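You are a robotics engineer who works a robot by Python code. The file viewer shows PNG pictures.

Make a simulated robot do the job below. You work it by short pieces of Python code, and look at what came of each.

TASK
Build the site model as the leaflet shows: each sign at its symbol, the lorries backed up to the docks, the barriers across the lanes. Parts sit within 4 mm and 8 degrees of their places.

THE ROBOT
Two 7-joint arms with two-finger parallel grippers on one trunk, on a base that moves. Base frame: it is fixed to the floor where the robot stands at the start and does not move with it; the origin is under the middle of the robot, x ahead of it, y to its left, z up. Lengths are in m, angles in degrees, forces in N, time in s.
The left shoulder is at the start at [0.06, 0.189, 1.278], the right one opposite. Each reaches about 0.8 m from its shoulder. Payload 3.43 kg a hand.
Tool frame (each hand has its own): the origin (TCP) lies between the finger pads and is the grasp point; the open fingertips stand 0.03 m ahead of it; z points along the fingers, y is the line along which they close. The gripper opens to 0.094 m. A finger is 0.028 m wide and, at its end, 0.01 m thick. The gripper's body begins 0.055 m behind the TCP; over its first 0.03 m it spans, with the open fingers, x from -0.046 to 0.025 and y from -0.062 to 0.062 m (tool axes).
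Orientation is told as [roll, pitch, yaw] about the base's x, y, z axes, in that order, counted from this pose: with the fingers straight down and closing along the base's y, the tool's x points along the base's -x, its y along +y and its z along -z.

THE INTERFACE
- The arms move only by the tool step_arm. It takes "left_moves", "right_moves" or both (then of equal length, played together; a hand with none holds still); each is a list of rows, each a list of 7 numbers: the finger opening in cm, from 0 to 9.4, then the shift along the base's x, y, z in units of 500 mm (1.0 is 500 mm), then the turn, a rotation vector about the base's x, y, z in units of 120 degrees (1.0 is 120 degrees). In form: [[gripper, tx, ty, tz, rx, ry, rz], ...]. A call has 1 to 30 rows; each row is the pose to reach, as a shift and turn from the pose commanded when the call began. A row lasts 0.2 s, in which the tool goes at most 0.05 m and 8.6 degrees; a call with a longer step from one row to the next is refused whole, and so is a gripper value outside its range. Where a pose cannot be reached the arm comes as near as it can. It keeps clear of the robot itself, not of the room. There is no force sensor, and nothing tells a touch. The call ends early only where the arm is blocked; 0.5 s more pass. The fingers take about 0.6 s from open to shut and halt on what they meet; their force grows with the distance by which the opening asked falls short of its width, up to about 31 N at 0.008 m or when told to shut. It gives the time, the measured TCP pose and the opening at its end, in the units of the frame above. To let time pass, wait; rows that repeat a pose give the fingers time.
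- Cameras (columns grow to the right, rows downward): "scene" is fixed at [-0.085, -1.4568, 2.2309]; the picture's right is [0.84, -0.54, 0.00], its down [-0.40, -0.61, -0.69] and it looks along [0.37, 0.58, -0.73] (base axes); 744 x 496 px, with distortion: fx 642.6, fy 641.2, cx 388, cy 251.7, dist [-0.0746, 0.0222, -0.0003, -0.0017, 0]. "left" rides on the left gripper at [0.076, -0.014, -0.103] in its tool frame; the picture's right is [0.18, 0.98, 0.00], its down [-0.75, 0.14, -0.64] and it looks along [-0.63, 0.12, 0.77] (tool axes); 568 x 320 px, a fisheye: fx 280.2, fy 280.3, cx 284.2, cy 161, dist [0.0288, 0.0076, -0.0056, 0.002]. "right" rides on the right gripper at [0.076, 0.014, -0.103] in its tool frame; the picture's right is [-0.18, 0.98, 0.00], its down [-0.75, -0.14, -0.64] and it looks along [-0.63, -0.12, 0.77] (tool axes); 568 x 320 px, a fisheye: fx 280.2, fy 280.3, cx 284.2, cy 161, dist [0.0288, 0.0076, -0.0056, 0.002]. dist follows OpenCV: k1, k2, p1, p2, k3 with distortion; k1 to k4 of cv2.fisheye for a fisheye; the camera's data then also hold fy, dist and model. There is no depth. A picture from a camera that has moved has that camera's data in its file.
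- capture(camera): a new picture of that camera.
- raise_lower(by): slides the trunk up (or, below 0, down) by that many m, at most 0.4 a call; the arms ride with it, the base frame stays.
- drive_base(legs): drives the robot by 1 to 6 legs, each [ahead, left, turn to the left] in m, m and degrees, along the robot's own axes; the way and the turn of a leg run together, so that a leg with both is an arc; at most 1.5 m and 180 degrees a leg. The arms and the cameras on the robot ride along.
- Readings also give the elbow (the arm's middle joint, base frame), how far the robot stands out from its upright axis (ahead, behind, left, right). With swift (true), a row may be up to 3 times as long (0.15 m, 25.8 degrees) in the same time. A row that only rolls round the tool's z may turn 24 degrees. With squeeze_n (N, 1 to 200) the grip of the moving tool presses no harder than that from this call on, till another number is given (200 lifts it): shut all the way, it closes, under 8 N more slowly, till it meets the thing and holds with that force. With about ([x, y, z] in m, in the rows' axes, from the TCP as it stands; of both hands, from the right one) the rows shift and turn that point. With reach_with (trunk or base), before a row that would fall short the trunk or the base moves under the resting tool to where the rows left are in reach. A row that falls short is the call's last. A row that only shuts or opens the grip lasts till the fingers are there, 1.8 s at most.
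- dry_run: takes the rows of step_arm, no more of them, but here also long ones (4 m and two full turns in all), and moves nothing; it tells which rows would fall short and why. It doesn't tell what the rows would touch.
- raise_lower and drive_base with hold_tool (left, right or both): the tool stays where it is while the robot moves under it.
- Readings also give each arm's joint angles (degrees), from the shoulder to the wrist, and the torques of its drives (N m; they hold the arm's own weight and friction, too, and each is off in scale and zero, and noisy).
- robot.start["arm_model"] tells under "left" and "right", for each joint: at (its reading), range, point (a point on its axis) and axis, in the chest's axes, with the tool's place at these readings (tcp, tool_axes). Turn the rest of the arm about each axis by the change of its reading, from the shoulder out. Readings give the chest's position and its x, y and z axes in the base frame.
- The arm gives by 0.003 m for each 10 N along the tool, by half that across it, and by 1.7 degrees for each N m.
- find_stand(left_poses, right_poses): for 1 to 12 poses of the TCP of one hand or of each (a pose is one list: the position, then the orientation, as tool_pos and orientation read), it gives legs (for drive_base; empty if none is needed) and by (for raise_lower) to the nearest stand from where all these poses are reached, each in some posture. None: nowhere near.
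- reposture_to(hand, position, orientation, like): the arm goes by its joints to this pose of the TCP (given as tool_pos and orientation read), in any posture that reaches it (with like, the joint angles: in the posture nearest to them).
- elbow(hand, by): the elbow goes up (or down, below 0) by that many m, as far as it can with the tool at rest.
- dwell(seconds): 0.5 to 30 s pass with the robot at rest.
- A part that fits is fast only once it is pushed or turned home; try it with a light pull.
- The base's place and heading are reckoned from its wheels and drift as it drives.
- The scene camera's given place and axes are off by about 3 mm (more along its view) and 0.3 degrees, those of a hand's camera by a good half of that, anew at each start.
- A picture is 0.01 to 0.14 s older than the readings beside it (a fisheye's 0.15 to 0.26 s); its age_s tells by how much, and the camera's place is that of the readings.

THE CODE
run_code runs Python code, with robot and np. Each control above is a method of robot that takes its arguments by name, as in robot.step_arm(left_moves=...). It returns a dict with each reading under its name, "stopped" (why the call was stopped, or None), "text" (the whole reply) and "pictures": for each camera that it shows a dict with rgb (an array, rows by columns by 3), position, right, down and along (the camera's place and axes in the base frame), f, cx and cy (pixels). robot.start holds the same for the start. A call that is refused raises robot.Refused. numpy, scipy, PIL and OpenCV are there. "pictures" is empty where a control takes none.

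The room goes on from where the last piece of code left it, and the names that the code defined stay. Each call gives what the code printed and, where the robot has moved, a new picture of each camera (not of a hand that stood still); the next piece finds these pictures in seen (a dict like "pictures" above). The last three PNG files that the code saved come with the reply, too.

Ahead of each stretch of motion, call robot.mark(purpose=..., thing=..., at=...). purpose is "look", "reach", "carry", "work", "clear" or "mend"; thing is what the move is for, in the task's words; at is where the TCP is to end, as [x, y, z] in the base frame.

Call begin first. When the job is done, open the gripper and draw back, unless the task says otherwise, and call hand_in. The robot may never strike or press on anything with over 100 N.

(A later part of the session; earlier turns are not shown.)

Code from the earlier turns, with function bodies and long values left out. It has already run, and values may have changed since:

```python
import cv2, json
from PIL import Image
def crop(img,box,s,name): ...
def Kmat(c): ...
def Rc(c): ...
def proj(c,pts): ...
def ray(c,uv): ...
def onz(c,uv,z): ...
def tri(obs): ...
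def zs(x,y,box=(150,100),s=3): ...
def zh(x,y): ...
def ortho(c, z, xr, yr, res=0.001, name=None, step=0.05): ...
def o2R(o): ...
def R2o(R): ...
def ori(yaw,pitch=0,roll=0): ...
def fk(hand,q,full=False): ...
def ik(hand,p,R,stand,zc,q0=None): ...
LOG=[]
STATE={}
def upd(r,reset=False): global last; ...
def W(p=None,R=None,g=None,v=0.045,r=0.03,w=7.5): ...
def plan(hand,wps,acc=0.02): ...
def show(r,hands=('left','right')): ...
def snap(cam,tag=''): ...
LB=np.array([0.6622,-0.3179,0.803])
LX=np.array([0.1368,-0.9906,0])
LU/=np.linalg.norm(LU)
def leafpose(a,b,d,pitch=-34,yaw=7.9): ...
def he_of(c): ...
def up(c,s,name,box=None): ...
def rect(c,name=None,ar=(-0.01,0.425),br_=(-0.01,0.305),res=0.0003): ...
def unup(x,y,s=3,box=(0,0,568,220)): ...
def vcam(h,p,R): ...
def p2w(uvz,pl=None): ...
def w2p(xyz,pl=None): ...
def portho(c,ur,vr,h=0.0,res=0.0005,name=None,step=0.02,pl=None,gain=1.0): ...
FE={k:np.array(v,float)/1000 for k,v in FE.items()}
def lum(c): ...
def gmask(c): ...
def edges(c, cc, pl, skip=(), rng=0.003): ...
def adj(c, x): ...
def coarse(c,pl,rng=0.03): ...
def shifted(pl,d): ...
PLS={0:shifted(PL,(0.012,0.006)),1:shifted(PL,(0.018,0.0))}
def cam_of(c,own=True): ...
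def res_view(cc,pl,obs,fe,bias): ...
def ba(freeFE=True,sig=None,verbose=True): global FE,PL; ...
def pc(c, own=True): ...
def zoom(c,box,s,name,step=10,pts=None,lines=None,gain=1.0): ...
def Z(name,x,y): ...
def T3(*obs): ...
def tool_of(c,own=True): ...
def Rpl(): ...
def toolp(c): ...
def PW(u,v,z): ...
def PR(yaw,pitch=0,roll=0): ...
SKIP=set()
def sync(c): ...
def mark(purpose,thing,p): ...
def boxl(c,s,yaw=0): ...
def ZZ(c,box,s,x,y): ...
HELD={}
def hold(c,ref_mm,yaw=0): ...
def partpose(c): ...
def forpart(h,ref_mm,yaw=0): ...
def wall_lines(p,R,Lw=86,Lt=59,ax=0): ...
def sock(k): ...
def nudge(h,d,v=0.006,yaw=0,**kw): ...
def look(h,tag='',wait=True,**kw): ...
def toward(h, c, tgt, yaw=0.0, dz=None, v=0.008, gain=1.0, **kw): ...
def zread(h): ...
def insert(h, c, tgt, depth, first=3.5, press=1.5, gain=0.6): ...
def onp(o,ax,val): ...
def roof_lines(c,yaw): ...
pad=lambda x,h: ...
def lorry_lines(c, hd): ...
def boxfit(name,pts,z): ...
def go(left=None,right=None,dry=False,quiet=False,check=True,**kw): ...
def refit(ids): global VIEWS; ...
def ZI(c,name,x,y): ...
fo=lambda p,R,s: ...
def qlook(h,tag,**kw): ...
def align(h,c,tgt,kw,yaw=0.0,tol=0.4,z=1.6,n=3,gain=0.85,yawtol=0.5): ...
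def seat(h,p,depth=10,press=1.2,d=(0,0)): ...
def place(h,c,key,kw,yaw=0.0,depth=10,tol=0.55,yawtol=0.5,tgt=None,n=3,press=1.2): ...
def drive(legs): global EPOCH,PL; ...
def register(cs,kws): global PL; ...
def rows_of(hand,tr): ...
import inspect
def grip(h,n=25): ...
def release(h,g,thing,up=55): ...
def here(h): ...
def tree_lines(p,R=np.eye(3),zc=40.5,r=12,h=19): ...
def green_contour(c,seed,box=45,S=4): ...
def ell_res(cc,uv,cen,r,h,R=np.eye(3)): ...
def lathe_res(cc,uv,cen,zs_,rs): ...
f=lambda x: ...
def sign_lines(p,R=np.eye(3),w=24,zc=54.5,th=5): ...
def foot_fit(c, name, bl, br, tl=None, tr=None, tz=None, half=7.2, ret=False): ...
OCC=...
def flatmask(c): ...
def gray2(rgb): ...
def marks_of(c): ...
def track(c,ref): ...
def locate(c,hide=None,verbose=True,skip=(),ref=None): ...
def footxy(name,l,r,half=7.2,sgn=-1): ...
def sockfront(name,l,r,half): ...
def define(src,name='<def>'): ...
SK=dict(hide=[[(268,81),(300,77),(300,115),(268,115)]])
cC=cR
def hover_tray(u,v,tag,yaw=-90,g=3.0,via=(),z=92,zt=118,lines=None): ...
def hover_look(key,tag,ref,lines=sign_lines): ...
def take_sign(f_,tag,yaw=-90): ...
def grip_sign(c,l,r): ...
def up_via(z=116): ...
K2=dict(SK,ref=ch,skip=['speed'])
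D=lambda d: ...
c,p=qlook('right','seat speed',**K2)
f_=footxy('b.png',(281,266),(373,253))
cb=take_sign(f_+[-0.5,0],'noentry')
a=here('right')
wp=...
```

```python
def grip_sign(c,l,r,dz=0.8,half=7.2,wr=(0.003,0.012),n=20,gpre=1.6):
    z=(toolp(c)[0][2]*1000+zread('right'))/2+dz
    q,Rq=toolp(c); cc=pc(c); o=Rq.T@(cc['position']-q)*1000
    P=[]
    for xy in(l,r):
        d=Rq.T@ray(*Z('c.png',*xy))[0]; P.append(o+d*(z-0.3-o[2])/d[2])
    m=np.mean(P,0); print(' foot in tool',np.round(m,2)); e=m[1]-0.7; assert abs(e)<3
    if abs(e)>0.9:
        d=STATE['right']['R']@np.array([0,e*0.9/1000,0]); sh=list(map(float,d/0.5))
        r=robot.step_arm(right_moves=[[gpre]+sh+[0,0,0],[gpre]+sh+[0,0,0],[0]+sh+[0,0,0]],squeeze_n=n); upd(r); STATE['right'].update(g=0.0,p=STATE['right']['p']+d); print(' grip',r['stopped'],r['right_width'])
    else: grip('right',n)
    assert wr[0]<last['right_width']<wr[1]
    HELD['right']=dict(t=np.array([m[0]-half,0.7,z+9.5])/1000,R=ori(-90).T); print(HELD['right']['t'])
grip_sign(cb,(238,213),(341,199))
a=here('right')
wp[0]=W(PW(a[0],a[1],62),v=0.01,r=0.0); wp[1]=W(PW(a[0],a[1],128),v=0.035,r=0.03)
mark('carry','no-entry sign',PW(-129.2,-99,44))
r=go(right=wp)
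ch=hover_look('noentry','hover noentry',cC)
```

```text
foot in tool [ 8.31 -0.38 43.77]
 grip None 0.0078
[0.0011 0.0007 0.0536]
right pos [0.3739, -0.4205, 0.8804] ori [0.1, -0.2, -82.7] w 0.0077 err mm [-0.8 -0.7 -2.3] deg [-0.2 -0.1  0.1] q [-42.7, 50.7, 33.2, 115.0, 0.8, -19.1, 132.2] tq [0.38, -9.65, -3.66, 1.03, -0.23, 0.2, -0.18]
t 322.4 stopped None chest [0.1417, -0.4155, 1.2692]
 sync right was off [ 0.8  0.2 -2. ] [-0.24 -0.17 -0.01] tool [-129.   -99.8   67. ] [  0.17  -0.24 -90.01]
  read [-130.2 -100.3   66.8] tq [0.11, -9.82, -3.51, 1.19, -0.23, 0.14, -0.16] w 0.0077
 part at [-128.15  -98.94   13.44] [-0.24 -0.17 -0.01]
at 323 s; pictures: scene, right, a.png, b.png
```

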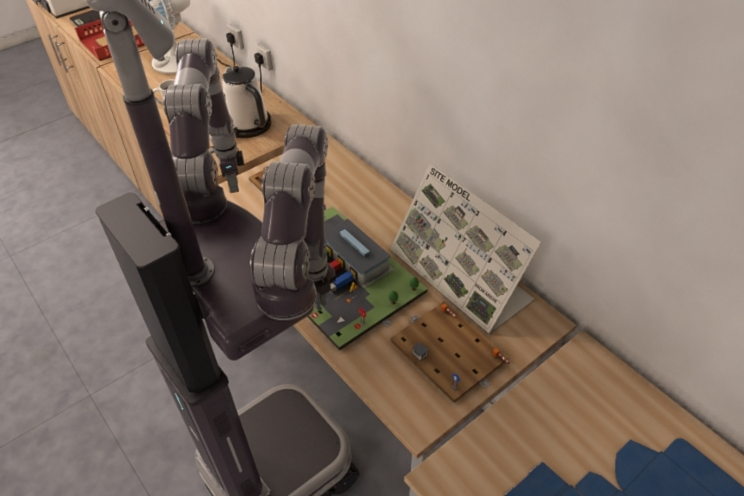

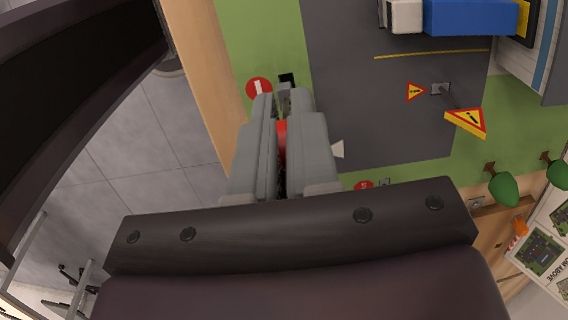

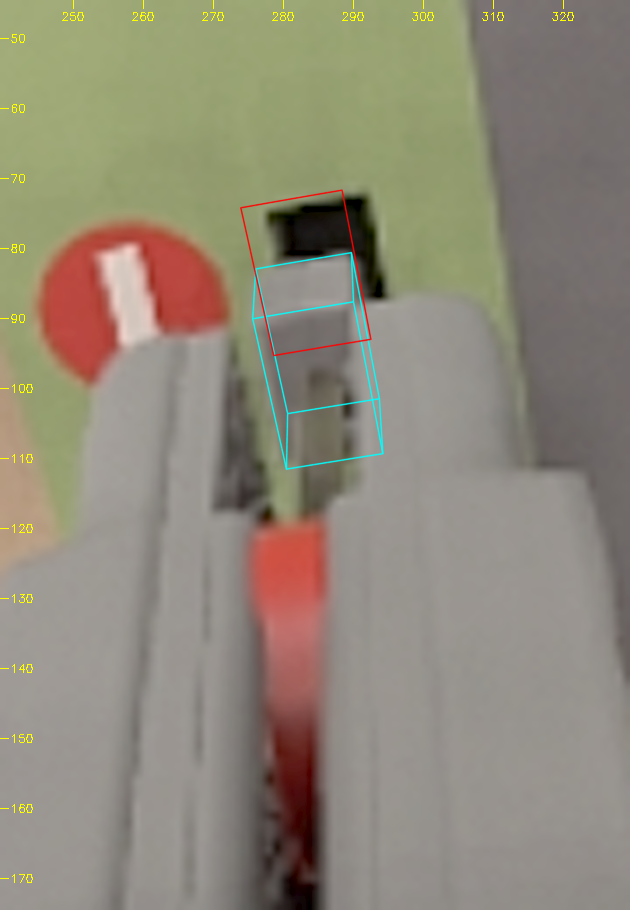

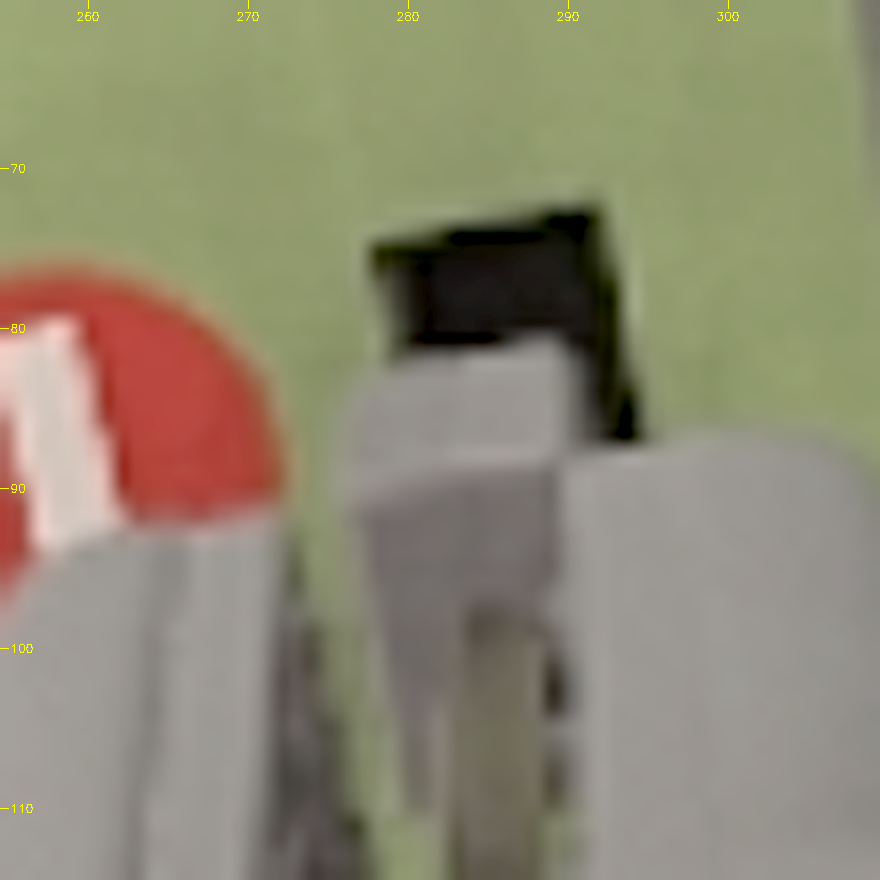

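```python
define('''
def locate(c,hide=None,verbose=True,skip=(),ref=None,pts=()):
    if hide: c['hide']=hide
    pl=PLS[c['epoch']]; x=np.zeros(6); h=c['cam']; sk=set(SKIP)|set(skip); tr=[]
    refs=[] if ref is None else ref if isinstance(ref,list) else [ref]
    if pts:
        Xp=p2w(np.array([t[0] for t in pts]),pl); Up=np.array([t[1] for t in pts])
        x=least_squares(lambda x:np.r_[(proj(adj(c,HE[h]+x),Xp)-Up).ravel()/0.4,x/SIG],x,x_scale=0.001).x
    elif refs: x=coarse_ref(c,refs[0],x)
    for it in range(3):
        VIEWS[c['id']]=dict(x=x,obs=[])
        obs=edges(c,adj(c,HE[h]+x),pl,sk)
        if it<2: tr=sum([track(c,r) for r in refs],[])+list(pts)
        if len(obs)<3 and len(tr)<2: tr=[]; break
        if tr: Xw=p2w(np.array([t[0] for t in tr]),pl); U=np.array([t[1] for t in tr])
        def f(x):
            cc=adj(c,HE[h]+x); e=np.zeros(0)
            if obs: e=res_view(cc,pl,obs,FE,BIAS[h])/0.2
            if tr: e=np.r_[e,(proj(cc,Xw)-U).ravel()/0.25]
            return np.r_[np.sign(e)*np.sqrt(2*np.log1p(e*e/2)),x/SIG]
        x=least_squares(f,x,x_scale=0.001).x
    VIEWS[c['id']]=dict(x=x,obs=obs if len(obs)>=3 else [],n=len(tr)+len(obs))
    if tr: print('  marks',len(tr),'rms %.2f'%np.sqrt(np.mean(np.minimum((proj(adj(c,HE[h]+x),Xw)-U)**2,1))),np.round(x[:3]*1000,1),end='')
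    elif refs and len(obs)<3: raise RuntimeError('no lock')
    if verbose and len(obs)>=3:
        e=res_view(adj(c,HE[h]+x),pl,obs,FE,BIAS[h]); print(' locate',c['id'],len(obs),sorted({o[0] for o in obs}),'rms %.2f'%np.sqrt(np.mean(np.minimum(e*e,1))),np.round(x[:3]*1000,1),np.round(np.degrees(x[3:]),2))
''')
def corner_pts(key,name,l,r,side=1):
    u,v,du,dv=FE[key]
    return [(np.array([u-side*du/2,v+side*dv/2,0]),np.array(Z(name,*l)[1])),(np.array([u+side*du/2,v+side*dv/2,0]),np.array(Z(name,*r)[1]))]
cp=corner_pts('noentry','b.png',(366,242),(599,198))
locate(ch,ref=[LOG[100],LOG[95],LOG[141],LOG[89],cC],pts=cp,**SK); sync(ch)
a,b=sockfront('b.png',(366,242),(599,198),7.8)
t=foot_fit(ch,'b.png',(349,372),(571,335),(345,504),(568,462))
ch.pop('marks',None); ch['marks']=marks_of(ch)
m,_=flatmask(ch); im=ch['rgb'].copy(); im[m==0]//=3
zoom(dict(ch,rgb=im),(0,0,568,320),2,'a.png',step=40,pts=ch['marks'],gain=1.3)
```

```text
marks 11 rms 0.08 [-2.1 -0.3  0.3] sync right was off [-2.2  0.5 -0.4] [ 0.    0.04 -0.05] tool [-131.2  -99.3   66.6] [  0.12  -0.24 -90.06]
 socket front [-133.93  -91.35] [-124.47  -91.19] width 9.5
 tool-frame corners [[8.36, -3.24, 53.57], [8.34, 5.17, 53.57], [7.64, -3.3, 43.57], [7.82, 4.78, 43.57]]
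 t [ 0.84  0.85 53.57] was [ 1.11  0.7  53.57]
at 323 s; pictures: a.png
```

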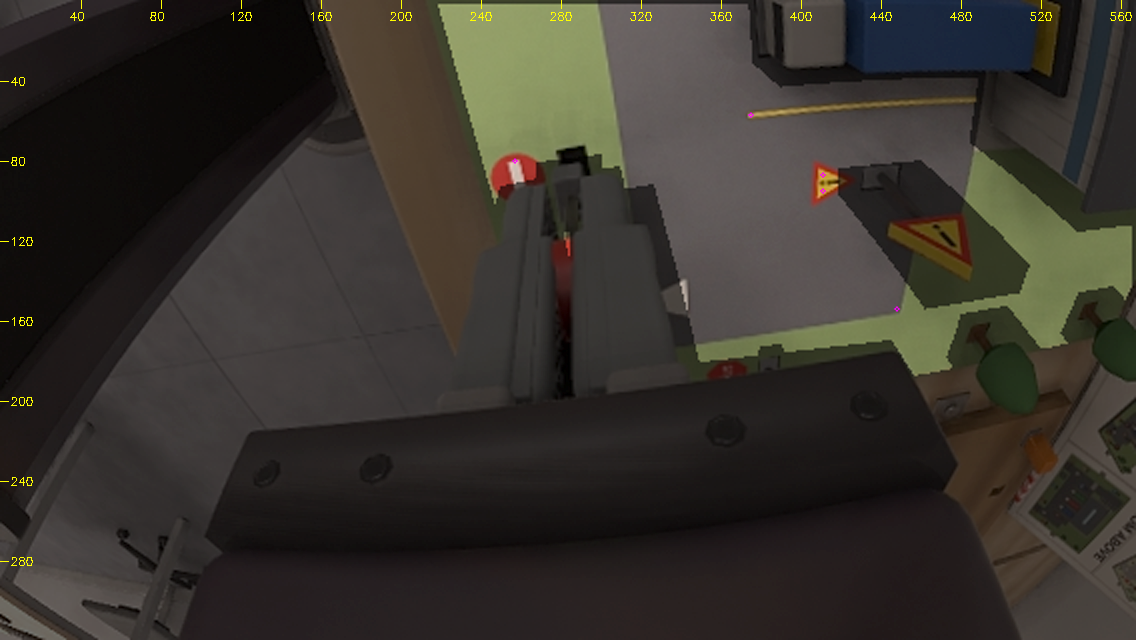

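```python
define('''
def track_edges(c,ref):
    m,P=flatmask(c); H_,W_=m.shape
    uv=proj(pc(ref),P.reshape(-1,3)/1000).astype(np.float32).reshape(H_,W_,2)
    mr=cv2.remap(flatmask(ref)[0],uv[...,0],uv[...,1],cv2.INTER_NEAREST); m=cv2.erode(m&mr,np.ones((9,9),np.uint8))
    a=cv2.GaussianBlur(cv2.remap(ref['rgb'],uv[...,0],uv[...,1],cv2.INTER_CUBIC).astype(np.float32),(0,0),0.8); b=cv2.GaussianBlur(c['rgb'].astype(np.float32),(0,0),0.8)
    m[cv2.dilate((a.mean(2)<25).astype(np.uint8),np.ones((11,11),np.uint8))>0]=0
    gx=cv2.Sobel(a,cv2.CV_32F,1,0)/8; gy=cv2.Sobel(a,cv2.CV_32F,0,1)/8
    xx,yy,xy=[cv2.GaussianBlur(k.sum(2),(0,0),1) for k in(gx*gx,gy*gy,gx*gy)]; mag=np.sqrt(xx+yy)*m; out=[]
    s=np.arange(-3.5,3.6,0.5); t=np.arange(-2,2.1,1); sh=np.arange(-2,2.01,0.05)
    for i in range(0,H_,12):
        for j in range(0,W_,12):
            w=mag[i:i+12,j:j+12]
            if w.max()<9: continue
            y,x=np.unravel_index(w.argmax(),w.shape); y+=i; x+=j
            an=0.5*np.arctan2(2*xy[y,x],xx[y,x]-yy[y,x]); n=np.array([np.cos(an),np.sin(an)]); tv=np.array([-n[1],n[0]])
            def prof(im,ss):
                G=np.array([x,y])+ss[:,None,None]*n+t[None,:,None]*tv
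                return np.stack([map_coordinates(im[...,k],[G[...,1],G[...,0]],order=1).mean(1) for k in range(3)],1)
            A=prof(a,s); A-=A.mean(0); A/=np.linalg.norm(A); s2=np.arange(-5.5,5.6,0.25); B0=prof(b,s2)
            B=np.stack([np.interp((s[None,:]+sh[:,None]).ravel(),s2,B0[:,k]).reshape(len(sh),-1) for k in range(3)],2); B-=B.mean(1,keepdims=True)
            r=(B*A).sum((1,2))/np.linalg.norm(B,axis=(1,2)); k=r.argmax()
            if r[k]>0.95 and 0<k<len(sh)-1: out.append((P[y,x]/1000,np.array([x,y])+sh[k]*n,n))
    return out
''')
src=inspect.getsource(locate)
src=src.replace("        def f(x):\n","        te=sum([track_edges(c,r) for r in refs[:1]],[]) if it>=1 else []\n        if te: Xe=p2w(np.array([t[0] for t in te]),pl); Ue=np.array([t[1] for t in te]); Ne=np.array([t[2] for t in te])\n        def f(x):\n")
src=src.replace("            return np.r_[np.sign(e)","            if te: e=np.r_[e,((proj(cc,Xe)-Ue)*Ne).sum(1)/0.3]\n            return np.r_[np.sign(e)")
src=src.replace("    if tr: print('  marks'","    if tr and te: print('  edges',len(te),'rms %.2f'%np.sqrt(np.mean(np.minimum(((proj(adj(c,HE[h]+x),Xe)-Ue)*Ne).sum(1)**2,1))),end='')\n    if tr: print('  marks'")
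define(src)
for i,rf in((142,141),(145,141),(149,148),(152,148)):
    print(np.round(toolp(LOG[i])[0]*1000,2),end=''); locate(LOG[i],ref=LOG[rf],skip=['stop','speed'],verbose=False,**SK); print(np.round(toolp(LOG[i])[0]*1000,2))
```

```text
[ -61.78 -207.59   55.89]  edges 54 rms 0.11  marks 5 rms 0.08 [-1.5  1.2 -0.4][ -61.74 -207.57   55.99]
[ -62.1 -206.4   44.3]  edges 55 rms 0.08  marks 4 rms 0.07 [-2.2  1.2  0.1][ -62.03 -206.38   44.36]
[-62.65 207.93  57.44]  edges 91 rms 0.07  marks 25 rms 0.13 [-0.9 -1.3  0.1][-62.66 207.89  57.43]
[-62.49 209.53  45.52]  edges 83 rms 0.07  marks 23 rms 0.10 [-0.9 -1.3  0.4][-62.45 209.49  45.53]
at 323 s; pictures: none, as the robot has not moved
```

```python
locate(ch,ref=[LOG[95],LOG[100],LOG[141],LOG[89],cC],pts=cp,**SK); sync(ch); ch.pop('marks',None)
HELD['right']['t']=t; partpose(ch)
K2=dict(SK,ref=ch,skip=['noentry'])
c,p=place('right',ch,'noentry',K2,yaw=0,yawtol=1.5,tol=0.7,press=1.0)
zoom(c,(240,55,330,185),7,'a.png',gain=1.6,lines=sock('noentry'))
```

```text
edges 25 rms 0.08  marks 11 rms 0.08 [-2.1 -0.4  0.3] sync right was off [ 0.  0. -0.] [-0.03  0.01 -0.  ] tool [-131.2  -99.3   66.6] [  0.11  -0.27 -90.06]
 part at [-130.23  -98.74   12.99] [-0.27 -0.11 -0.06]
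 move [  0.89  -0.25 -10.99] 0.0
  edges 45 rms 0.06  marks 4 rms 0.03 [-1.6  0.1  0.9] [156] part [-129.91  -98.59    3.31] [-0.25 -0.1  -0.03] edges 0 rms -1.00 tq [-0.04, -9.69, -3.7, 1.24, -0.21, 0.1]
 move [ 0.62 -0.38 -1.31] 0.0
  edges 43 rms 0.07  marks 4 rms 0.06 [-1.8 -0.4  0.6] [157] part [-129.56  -98.32    2.37] [-0.22 -0.12 -0.04] edges 0 rms -1.00 tq [-0.36, -9.6, -3.58, 1.33, -0.26, 0.1]
 move [ 0.32 -0.61 -0.37] 0.0
  edges 43 rms 0.07  marks 4 rms 0.13 [-1.6  0.9  0.5] [158] part [-129.21  -99.8     1.39] [-0.31 -0.2  -0.  ] edges 0 rms -1.00 tq [0.05, -9.59, -3.29, 1.06, -0.22, 0.15]
 went -4.7 of -4.2 [-0.18, -9.2, -3.88, 0.68, -0.12, -0.01, -0.19]
 total -12.7 of -11.4 [-0.05, -9.77, -3.65, 0.88, -0.24, -0.02, -0.18]
  edges 43 rms 0.07  marks 4 rms 0.06 [-1.4 -0.1  1.2] [159] part [-128.52  -99.13  -10.11] [-0.3  -0.11 -0.02] edges 0 rms -1.00 tq [-0.07, -9.75, -3.37, 0.84, -0.23, 0.0]
at 328 s; pictures: scene, right, a.png
```

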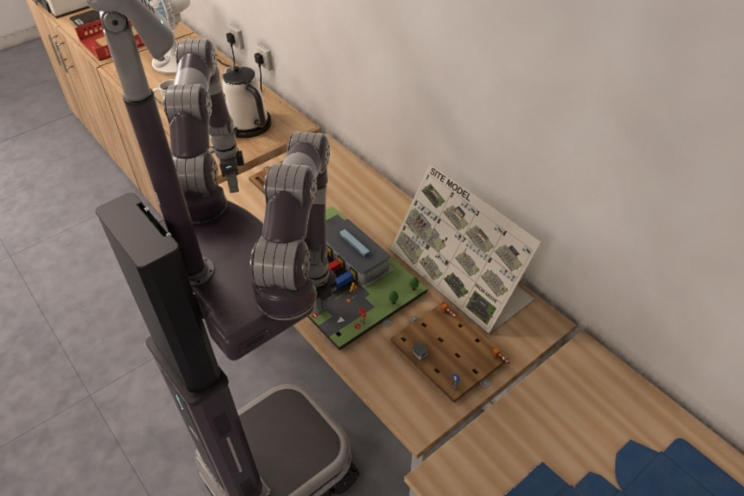

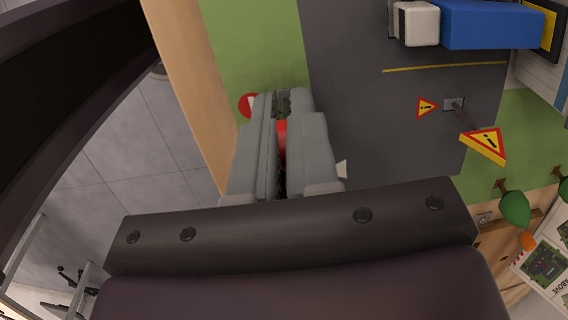

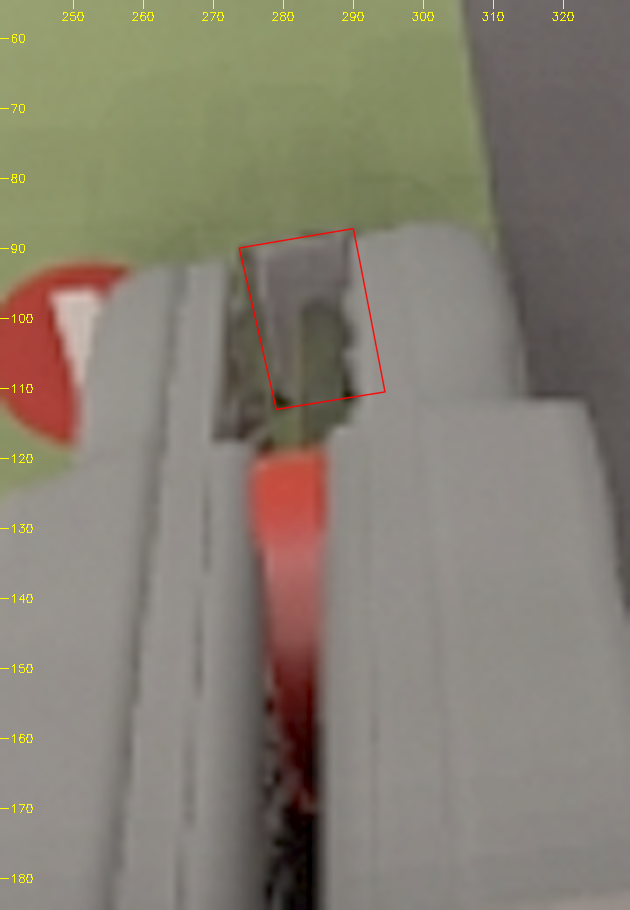

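```python
SKIP.add('noentry'); OCC.append(((-129.2,-99,30),(10,28,62)))
release('right',2.4,'no-entry sign')
mark('reach','blue arrow sign',PW(-9.5,-516.5,44))
cb=hover_tray(-9.5,-516.5,'arrow hover',via=up_via(116)+[W(PW(-65,-220,118),r=0.05,v=0.034)],zt=116,z=94)
```

```text
released 0.0236
right pos [0.5466, -0.8177, 0.909] ori [0.0, 0.3, -82.9] w 0.0286 err mm [0.2 0.2 1.3] deg [ 0.3  0.  -0.1] q [42.3, 56.2, 17.0, 93.7, 1.1, 13.1, 47.1] tq [-0.47, -13.51, -6.22, -1.43, -0.27, 0.13, -0.09]
t 332.9 stopped None chest [0.1426, -0.4178, 1.269]
 sync right was off [0.1 1.6 1.6] [ 0.03 -0.06 -0.2 ] tool [  -9.4 -514.9   95.6] [  0.06   0.03 -90.2 ]
  read [  -9.4 -516.    95.5] tq [-0.12, -12.92, -6.61, -1.86, -0.25, 0.1, -0.14] w 0.0286
at 333 s; pictures: scene, right, b.png
```

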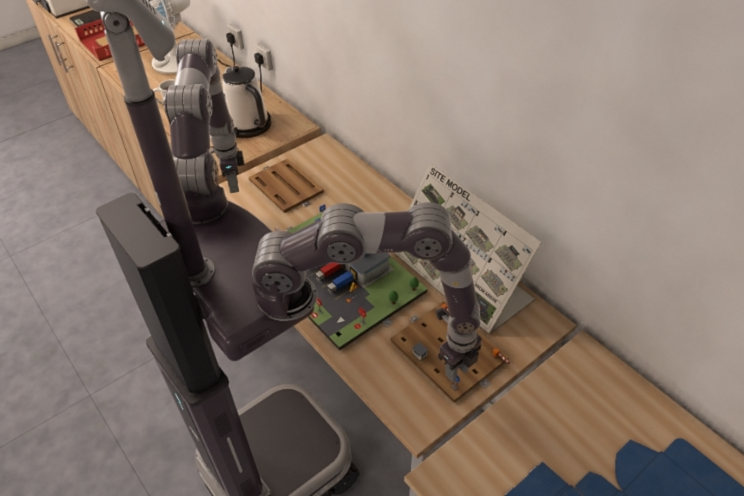

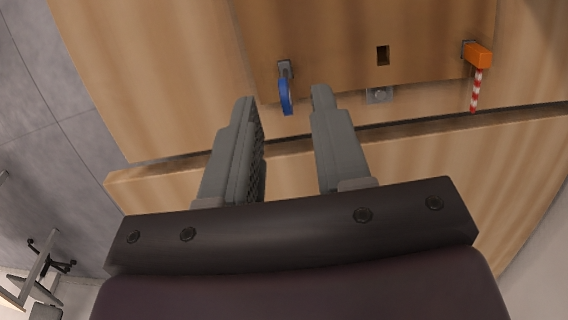

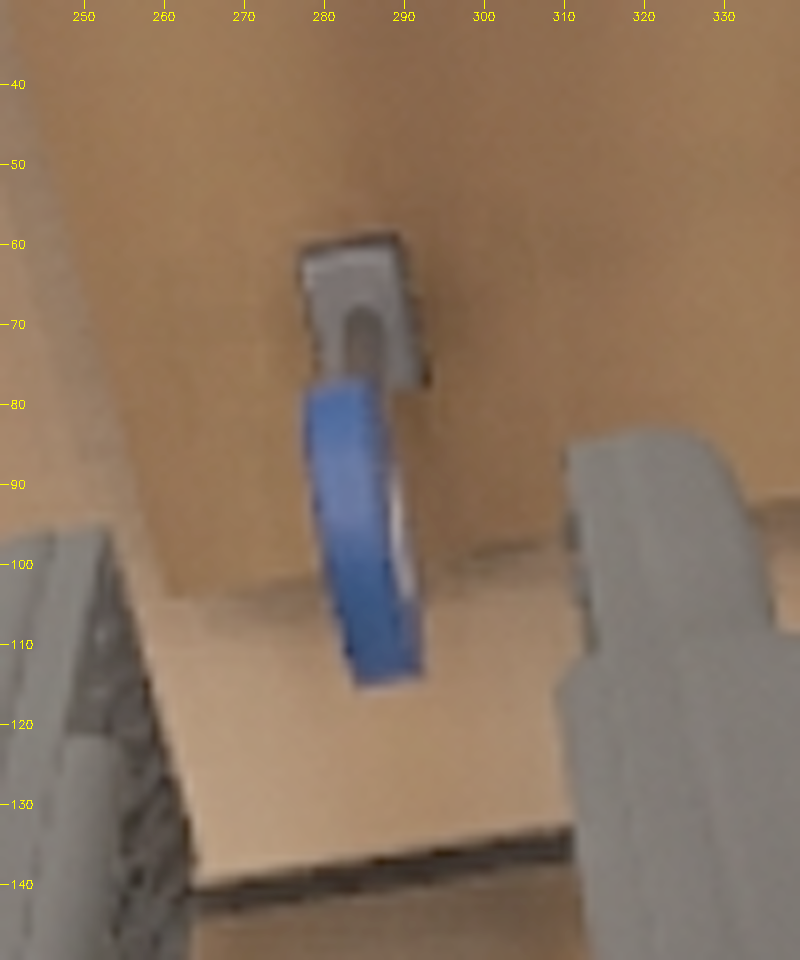

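```python
f_=footxy('b.png',(303,260),(395,247))
cb=take_sign(f_+[-0.6,0],'arrow')
a=here('right')
tail=[W(PW(-60,-200,132),r=0.06,v=0.04),W(PW(-129.8,20,124),PR(-90),r=0.025,v=0.035),W(PW(-129.8,20,69),v=0.015)]
lift=lambda z=130:[W(PW(*here('right')[:2],here('right')[2]+18),v=0.01,r=0.0),W(PW(*here('right')[:2],z),v=0.035,r=0.03)]
r=go(right=lift()+tail,dry=True)
```

```text
foot front [ -13.03 -508.2 ] [  -4.56 -508.52] centre [  -8.8 -515.6]
right pos [0.5452, -0.82, 0.8548] ori [-0.2, 0.3, -82.6] w 0.0225 err mm [-1.2 -3.  -2.4] deg [0.3 0.2 0.2] q [42.5, 65.5, 17.7, 86.3, 0.8, 10.8, 47.0] tq [0.08, -13.73, -5.84, -1.23, -0.2, 0.1, -0.1]
t 334.6 stopped None chest [0.1425, -0.418, 1.269]
 sync right was off [-1.7 -2.5 -3. ] [0.14 0.18 0.15] tool [ -11.1 -518.    40.5] [ -0.18   0.14 -89.85]
  read [ -11.  -518.1   41.4] tq [-0.25, -13.32, -6.04, -1.11, -0.21, 0.22, -0.2] w 0.0225
23 rows: every row is in reach
at 335 s; pictures: scene, right, c.png
```

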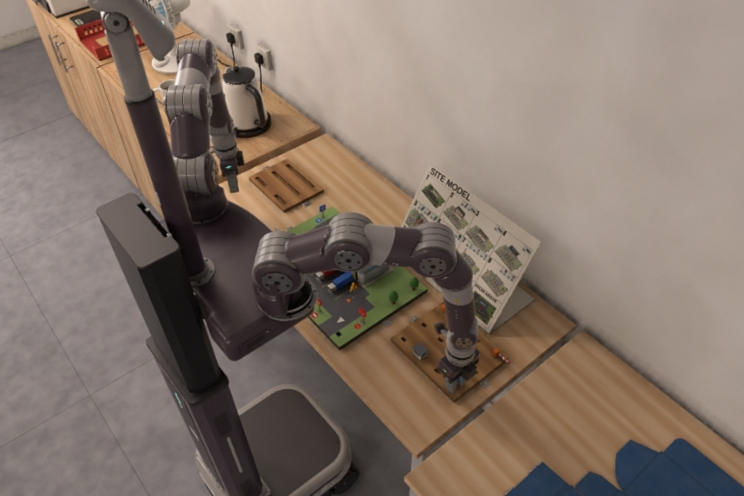

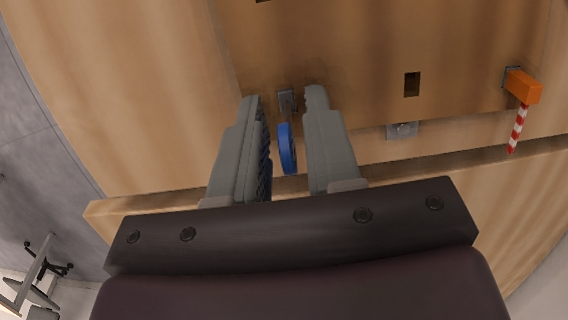

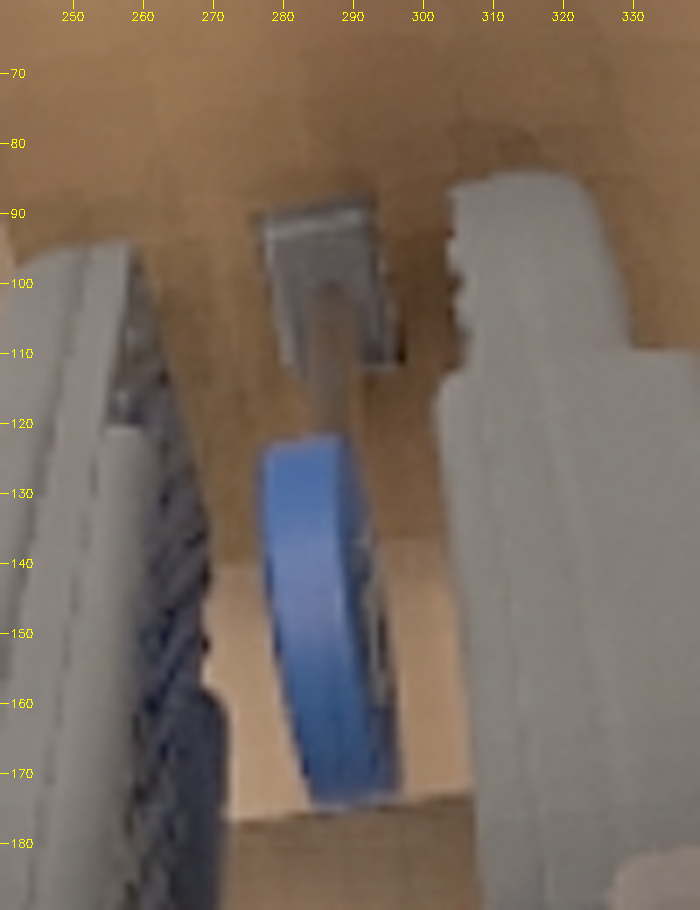

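```python
grip_sign(cb,(263,228),(365,214),dz=0.6)
mark('carry','blue arrow sign',PW(-129.2,20.9,42))
tail[-1]=W(PW(-129.5,20,66),v=0.015)
r=go(right=lift()+tail)
ch=hover_look('arrow','hover arrow',[cC,LOG[95],LOG[100],LOG[89],LOG[155]])
```

```text
foot in tool [ 7.79  1.54 41.26]
 grip None w 0.0079 t 336.1
[0.0006 0.0007 0.0511]
right pos [0.3621, -0.2998, 0.8782] ori [0.0, 0.0, -82.7] w 0.0079 err mm [ 2.1  0.9 -1.5] deg [0.  0.  0.1] q [-57.7, 54.6, 26.2, 99.5, -0.2, -0.6, 148.2] tq [-0.04, -12.05, -5.23, -0.24, -0.26, 0.05, -0.08]
t 341.3 stopped None chest [0.1421, -0.4155, 1.2715]
Traceback (most recent call last):
  File "code155", line 6, in <module>
    ch=hover_look('arrow','hover arrow',[cC,LOG[95],LOG[100],LOG[89],LOG[155]])
  File "code138", line 13, in hover_look
    c=look('right',tag,ref=ref,**SK); p,R=partpose(c)
  File "code36", line 5, in look
    c=snap(h,tag); locate(c,**kw); sync(c); print('  read',np.round(w2p(last[h+'_tool_pos'])[0]*1000,1),'tq',last[h+'_joint torques'],'w',last[h+'_width']); return c
                   ~~~~~~^^^^^^^^
RuntimeError: no lock
at 342 s; pictures: scene, right
```

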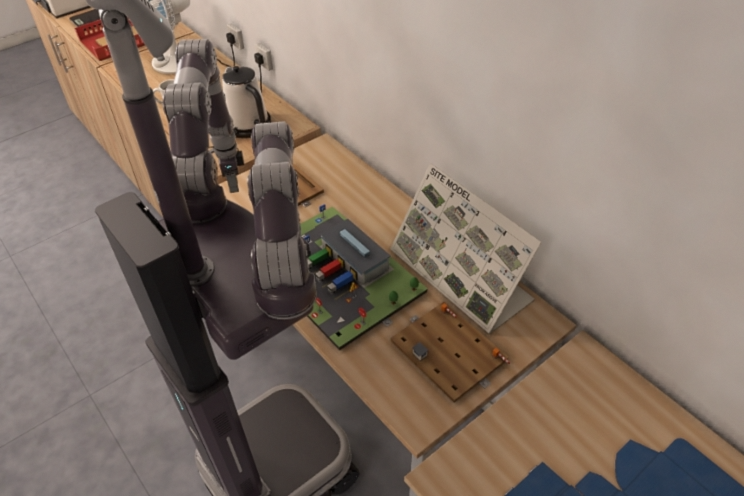

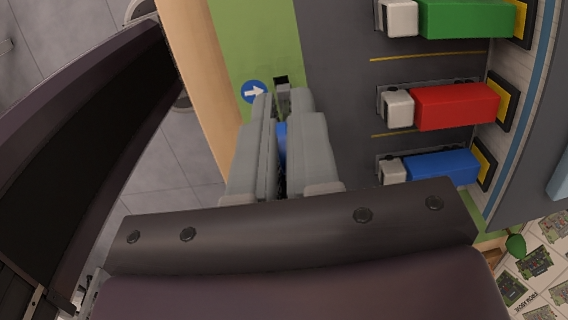

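```python
ch=LOG[-1]
zoom(ch,(255,60,310,115),16,'b.png',gain=1.6)
```

```text
        te=sum([track_edges(c,r) for r in refs[:1]],[]) if it>=1 else []
        if te: Xe=p2w(np.array([t[0] for t in te]),pl); Ue=np.array([t[1] for t in te]); Ne=np.array([t[2] for t in te])
            if te: e=np.r_[e,((proj(cc,Xe)-Ue)*Ne).sum(1)/0.3]
            return np.r_[np.sign(e)*np.sqrt(2*np.log1p(e*e/2)),x/SIG]
        x=least_squares(f,x,x_scale=0.001).x
    VIEWS[c['id']]=dict(x=x,obs=obs if len(obs)>=3 else [],n=len(tr)+len(obs))
    if tr and te: print('  edges',len(te),'rms %.2f'%np.sqrt(np.mean(np.minimum(((proj(adj(c,HE[h]+x),Xe)-Ue)*Ne).sum(1)**2,1))),end='')
    if tr: print('  marks',len(tr),'rms %.2f'%np.sqrt(np.mean(np.minimum((proj(adj(c,HE[h]+x),Xw)-U)**2,1))),np.round(x[:3]*1000,1),end='')
    elif refs and len(obs)<3: raise RuntimeError('no lock')
    if verbose and len(obs)>=3:
        e=res_view(adj(c,HE[h]+x),pl,obs,FE,BIAS[h]); print(' locate',c['id'],len(obs),sorted({o[0] for o in obs}),'rms %.2f'%np.sqrt(np.mean(np.minimum(e*e,1))),np.round(x[:3]*1000,1),np.round(np.degrees(x[3:]),2))
at 342 s; pictures: b.png
```

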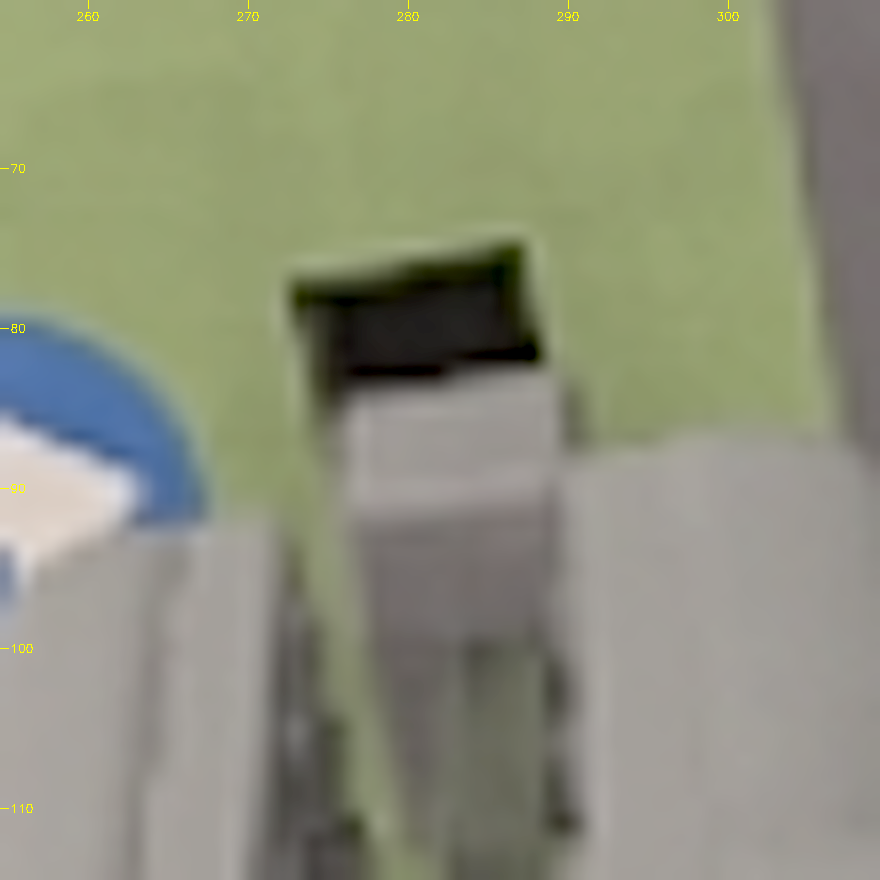

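```python
define('''
def locate(c,hide=None,verbose=True,skip=(),ref=None,pts=()):
    if hide: c['hide']=hide
    pl=PLS[c['epoch']]; x=np.zeros(6); h=c['cam']; sk=set(SKIP)|set(skip); tr=[]; te=[]
    refs=[] if ref is None else ref if isinstance(ref,list) else [ref]
    if pts:
        Xp=p2w(np.array([t[0] for t in pts]),pl); Up=np.array([t[1] for t in pts])
        x=least_squares(lambda x:np.r_[(proj(adj(c,HE[h]+x),Xp)-Up).ravel()/0.4,x/SIG],x,x_scale=0.001).x
    elif refs: x=coarse_ref(c,refs[0],x)
    for it in range(3):
        VIEWS[c['id']]=dict(x=x,obs=[])
        obs=edges(c,adj(c,HE[h]+x),pl,sk)
        if it<2: tr=sum([track(c,r) for r in refs],[])+list(pts)
        te=sum([track_edges(c,r) for r in refs[:3]],[])
        if len(obs)<3 and len(tr)+len(te)/5<2: tr=[]; te=[]; break
        if tr: Xw=p2w(np.array([t[0] for t in tr]),pl); U=np.array([t[1] for t in tr])
        if te: Xe=p2w(np.array([t[0] for t in te]),pl); Ue=np.array([t[1] for t in te]); Ne=np.array([t[2] for t in te])
        def f(x):
            cc=adj(c,HE[h]+x); e=np.zeros(0)
            if obs: e=res_view(cc,pl,obs,FE,BIAS[h])/0.2
            if tr: e=np.r_[e,(proj(cc,Xw)-U).ravel()/0.25]
            if te: e=np.r_[e,((proj(cc,Xe)-Ue)*Ne).sum(1)/(0.3 if len(refs)==1 else 0.5)]
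            return np.r_[np.sign(e)*np.sqrt(2*np.log1p(e*e/2)),x/SIG]
        x=least_squares(f,x,x_scale=0.001).x
    VIEWS[c['id']]=dict(x=x,obs=obs if len(obs)>=3 else [],n=len(tr)+len(obs))
    if te: print('  edges',len(te),'rms %.2f'%np.sqrt(np.mean(np.minimum(((proj(adj(c,HE[h]+x),Xe)-Ue)*Ne).sum(1)**2,1))),end='')
    if tr: print('  marks',len(tr),'rms %.2f'%np.sqrt(np.mean(np.minimum((proj(adj(c,HE[h]+x),Xw)-U)**2,1))),end='')
    if refs: print('',np.round(x[:3]*1000,1),end='')
    if refs and not(tr or te) and len(obs)<3: raise RuntimeError('no lock')
    if verbose and len(obs)>=3:
        e=res_view(adj(c,HE[h]+x),pl,obs,FE,BIAS[h]); print(' locate',c['id'],len(obs),sorted({o[0] for o in obs}),'rms %.2f'%np.sqrt(np.mean(np.minimum(e*e,1))),np.round(x[:3]*1000,1),np.round(np.degrees(x[3:]),2))
''')
cp=corner_pts('arrow','b.png',(285,276),(523,236))
locate(ch,ref=[cC,LOG[95],LOG[89]],pts=cp,**SK); sync(ch)
a,b=sockfront('b.png',(285,276),(523,236),7.8)
t=foot_fit(ch,'b.png',(340,396),(563,362),(345,527),(562,492))
ch.pop('marks',None); ch['marks']=marks_of(ch)
m,_=flatmask(ch); im=ch['rgb'].copy(); im[m==0]//=3
zoom(dict(ch,rgb=im),(0,0,568,320),2,'a.png',step=40,pts=ch['marks'],gain=1.3)
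```

```text
edges 28 rms 0.20  marks 3 rms 0.25 [-2.   0.4  0.3] sync right was off [ 1.7  0.9 -0.8] [0.04 0.   0.04] tool [-127.8   20.9   65.2] [ -0.     0.04 -89.96]
 socket front [-134.02   28.92] [-124.42   28.87] width 9.6
 tool-frame corners [[8.55, -3.49, 51.06], [8.4, 4.84, 51.06], [7.93, -3.18, 41.06], [7.87, 4.53, 41.06]]
 t [ 0.99  0.68 51.06] was [ 0.59  0.7  51.06]
at 342 s; pictures: a.png
```

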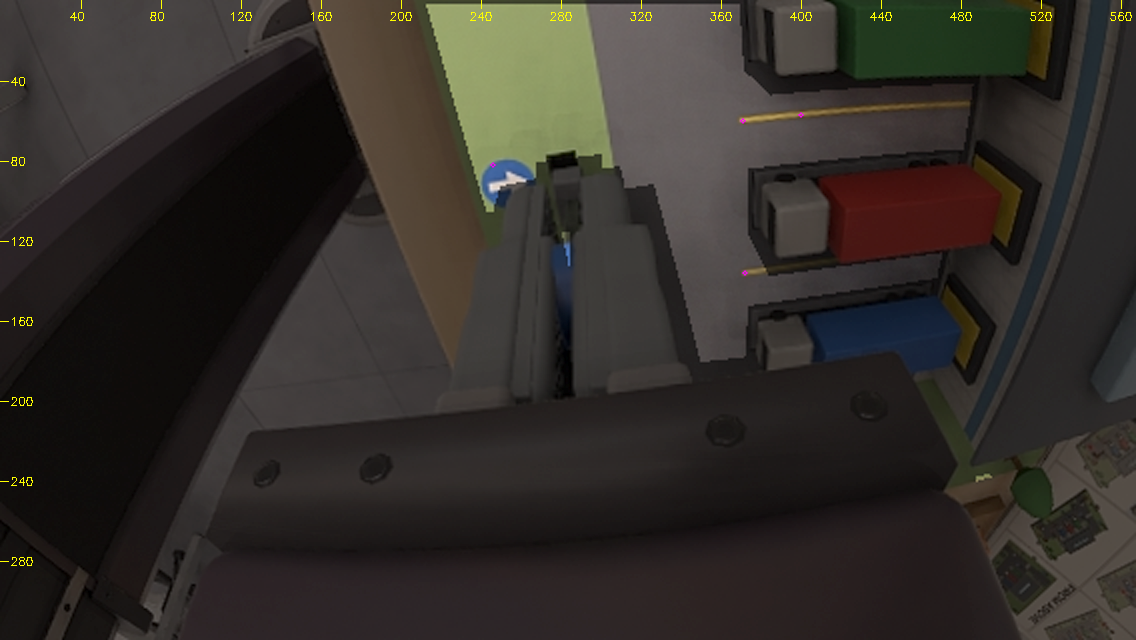

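```python
PLATE=(168,228)
HELD['right']['t']=t; partpose(ch)
K2=dict(SK,ref=ch,skip=['arrow'])
c,p=place('right',ch,'arrow',K2,yaw=0,yawtol=1.5,tol=0.75,press=1.2,tgt=(-129.2,21.1))
zoom(c,(240,55,330,185),7,'a.png',gain=1.6,lines=sock('arrow'))
```

```text
part at [-127.14   21.95   14.16] [0.04 0.   0.04]
 move [ -1.75  -0.72 -12.16] 0.0
  edges 38 rms 0.08  marks 2 rms 0.12 [-0.4 -0.2  0.6] [163] part [-130.05   22.17    1.85] [ 0.05 -0.12  0.06] edges 0 rms -1.00 tq [-0.15, -12.03, -5.02, -0.25, -0.31, 0.13]
 move [ 0.72 -0.91  0.  ] 0.0
  edges 44 rms 0.04  marks 2 rms 0.06 [-1.1 -0.1  0.9] [164] part [-129.69   21.01    2.18] [ 0.04 -0.11  0.04] edges 0 rms -1.00 tq [-0.22, -11.77, -4.92, -0.38, -0.24, 0.16]
 went -2.4 of -5.0 [0.65, -10.35, -4.11, -0.91, -0.25, 0.0, -0.1]
 NOT IN
  edges 37 rms 0.07  marks 2 rms 0.10 [-1.7 -0.3  0.3] [165] part [-128.02   21.13   -0.31] [ 0.1  -0.15  0.17] edges 0 rms -1.00 tq [0.7, -10.89, -4.61, -0.63, -0.32, 0.02]
at 345 s; pictures: scene, right, a.png
```

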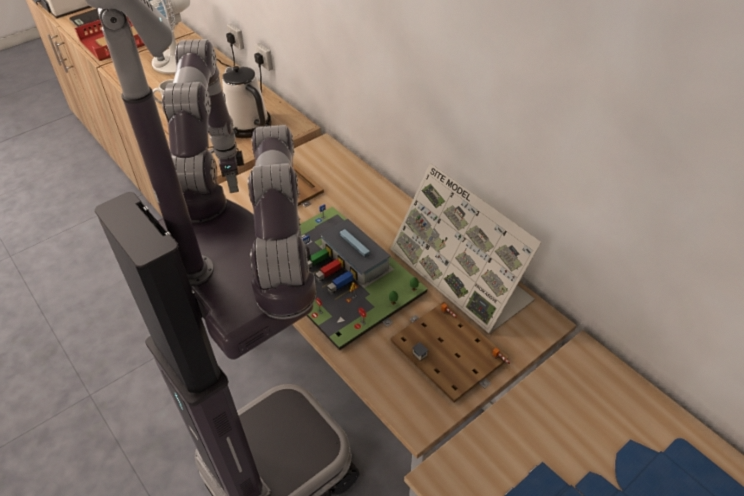

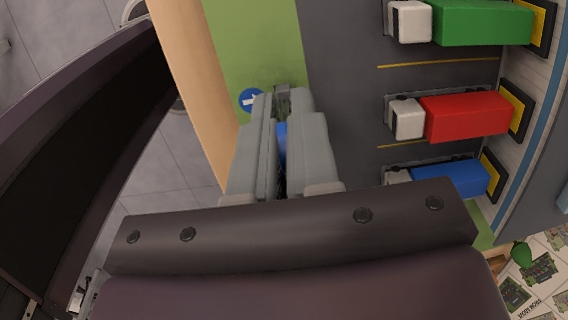

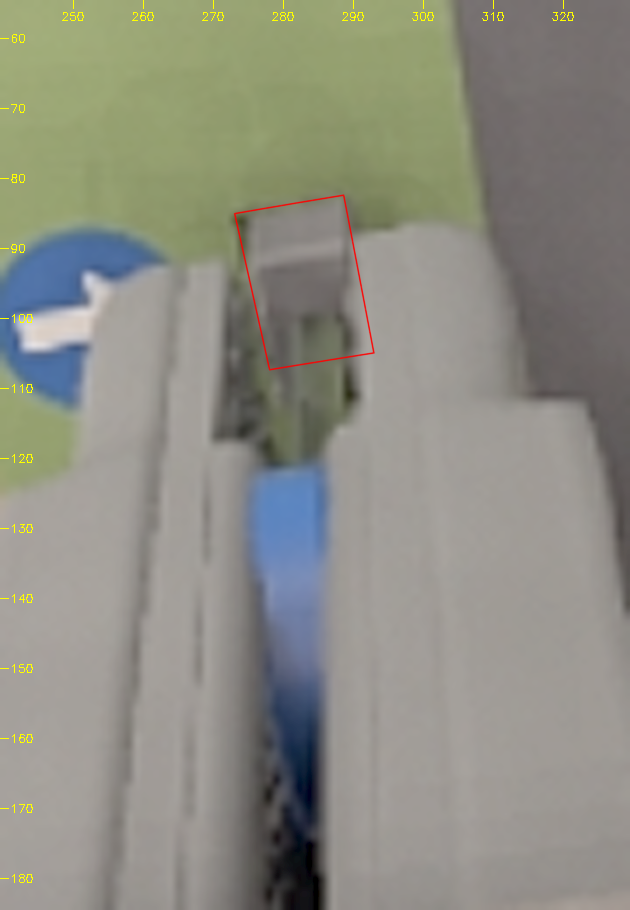

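```python
mark('mend','blue arrow sign',PW(-129.2,20.9,42))
s=STATE['right']; D=lambda d:s['p']+Rpl()@np.array(d,float)/1000
go(right=[W(D((-0.4,-0.1,1.3)),v=0.004,r=0),W(D((-1.7,-0.5,1.2)),v=0.001,r=0),W(D((-1.7,-0.5,-0.6)),v=0.002)],quiet=True)
c,p=qlook('right','fix arrow',**K2)
if p[2]<-1.3:
    mark('carry','blue arrow sign',PW(-129.2,20.9,41))
    seat('right',p,press=1.2); c,p=qlook('right','seat arrow',**K2)
zoom(c,(240,55,330,185),7,'a.png',gain=1.6,lines=sock('arrow'))
```

```text
edges 38 rms 0.07  marks 2 rms 0.13 [0.5 1.1 1.1] [166] part [-130.35   20.69   -2.04] [ 0.11 -0.36  0.02] edges 0 rms -1.00 tq [-0.91, -10.77, -4.47, 0.52, -0.2, 0.5]
  edges 37 rms 0.08  marks 2 rms 0.04 [-1.   0.4 -0.3] [167] part [-130.3    20.64   -9.83] [ 0.03 -0.21  0.04] edges 0 rms -1.00 tq [-1.29, -9.6, -3.64, -0.52, -0.38, 0.14]
at 348 s; pictures: scene, right, a.png
```

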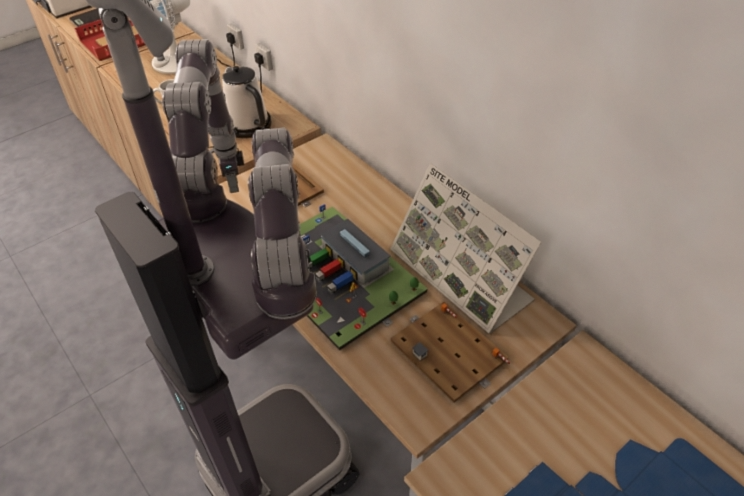

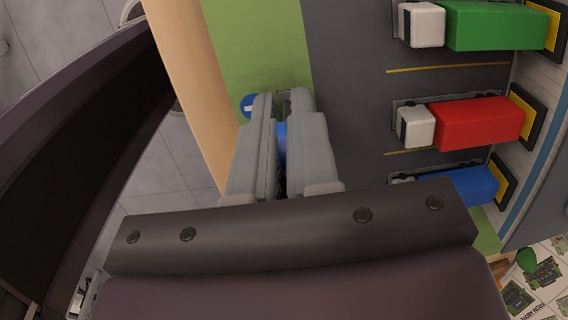

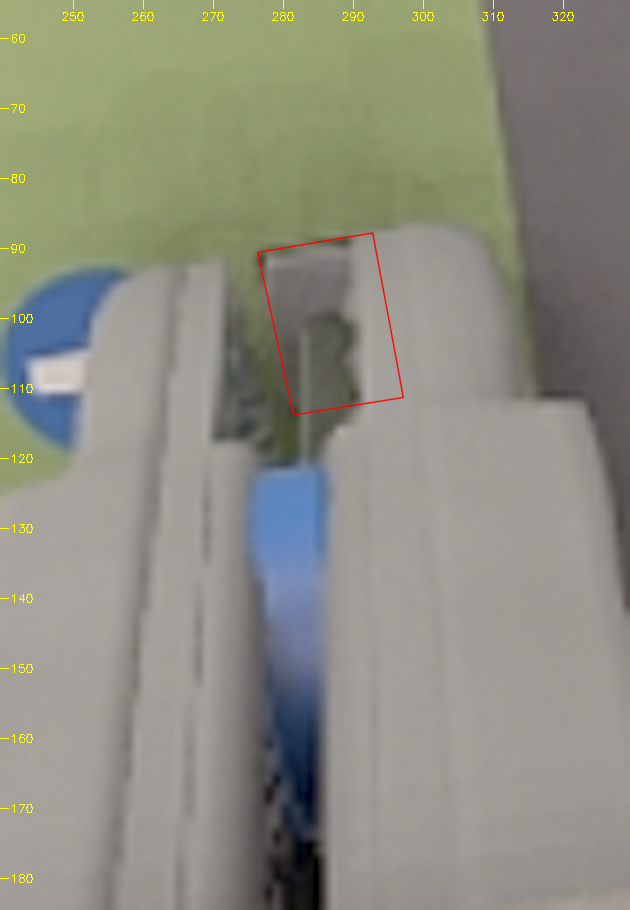

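```python
def leaf_view(c,a0,a1,b0,b1,res=0.00015,gain=1.5):
    # leaflet plane, in the plate frame of epoch 0
    a=np.arange(a0,a1,res); b=np.arange(b1,b0,-res); A_,B_=np.meshgrid(a,b); pts=LB+A_.reshape(-1,1)*LX+B_.reshape(-1,1)*LU
    uv=proj(pc(c),w2p(pts,PLS[0])).astype(np.float32)
    im=cv2.remap(c['rgb'],uv[:,0].reshape(A_.shape),uv[:,1].reshape(A_.shape),cv2.INTER_LANCZOS4)
    return np.clip(im.astype(float)*gain,0,255).astype(np.uint8)
Image.fromarray(np.vstack([leaf_view(LOG[i],0.10,0.425,0.0,0.105,res=0.00025) for i in(107,111,106)])).save('a.png')
tiles=[]
for i in (4,9,95,100,105,112,123,130,137,147,154):
    c=LOG[i]; cc=pc(c); p=proj(cc,np.array([[-0.010,-0.385,0.012]]))[0]; d=np.linalg.norm(cc['position']-[-0.01,-0.385,0.012]); h=int(280*0.032/d)+2
    x,y=np.round(p).astype(int); im=cv2.copyMakeBorder(c['rgb'],100,100,100,100,cv2.BORDER_CONSTANT)[y+100-h:y+100+h,x+100-h:x+100+h]
    im=cv2.resize(im,(300,300),interpolation=cv2.INTER_CUBIC) if im.size else np.zeros((300,300,3),np.uint8); im=(255*(im/255.)**0.7).astype(np.uint8)
    cv2.putText(im,'%d %s'%(i,np.round(cc['position']*1000).astype(int)),(4,16),0,0.5,(255,255,0),1); tiles.append(im)
tiles.append(np.zeros_like(tiles[0]))
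Image.fromarray(np.vstack([np.hstack(tiles[i:i+4]) for i in(0,4,8)])).save('b.png')
```

```text
at 348 s; pictures: a.png, b.png
```

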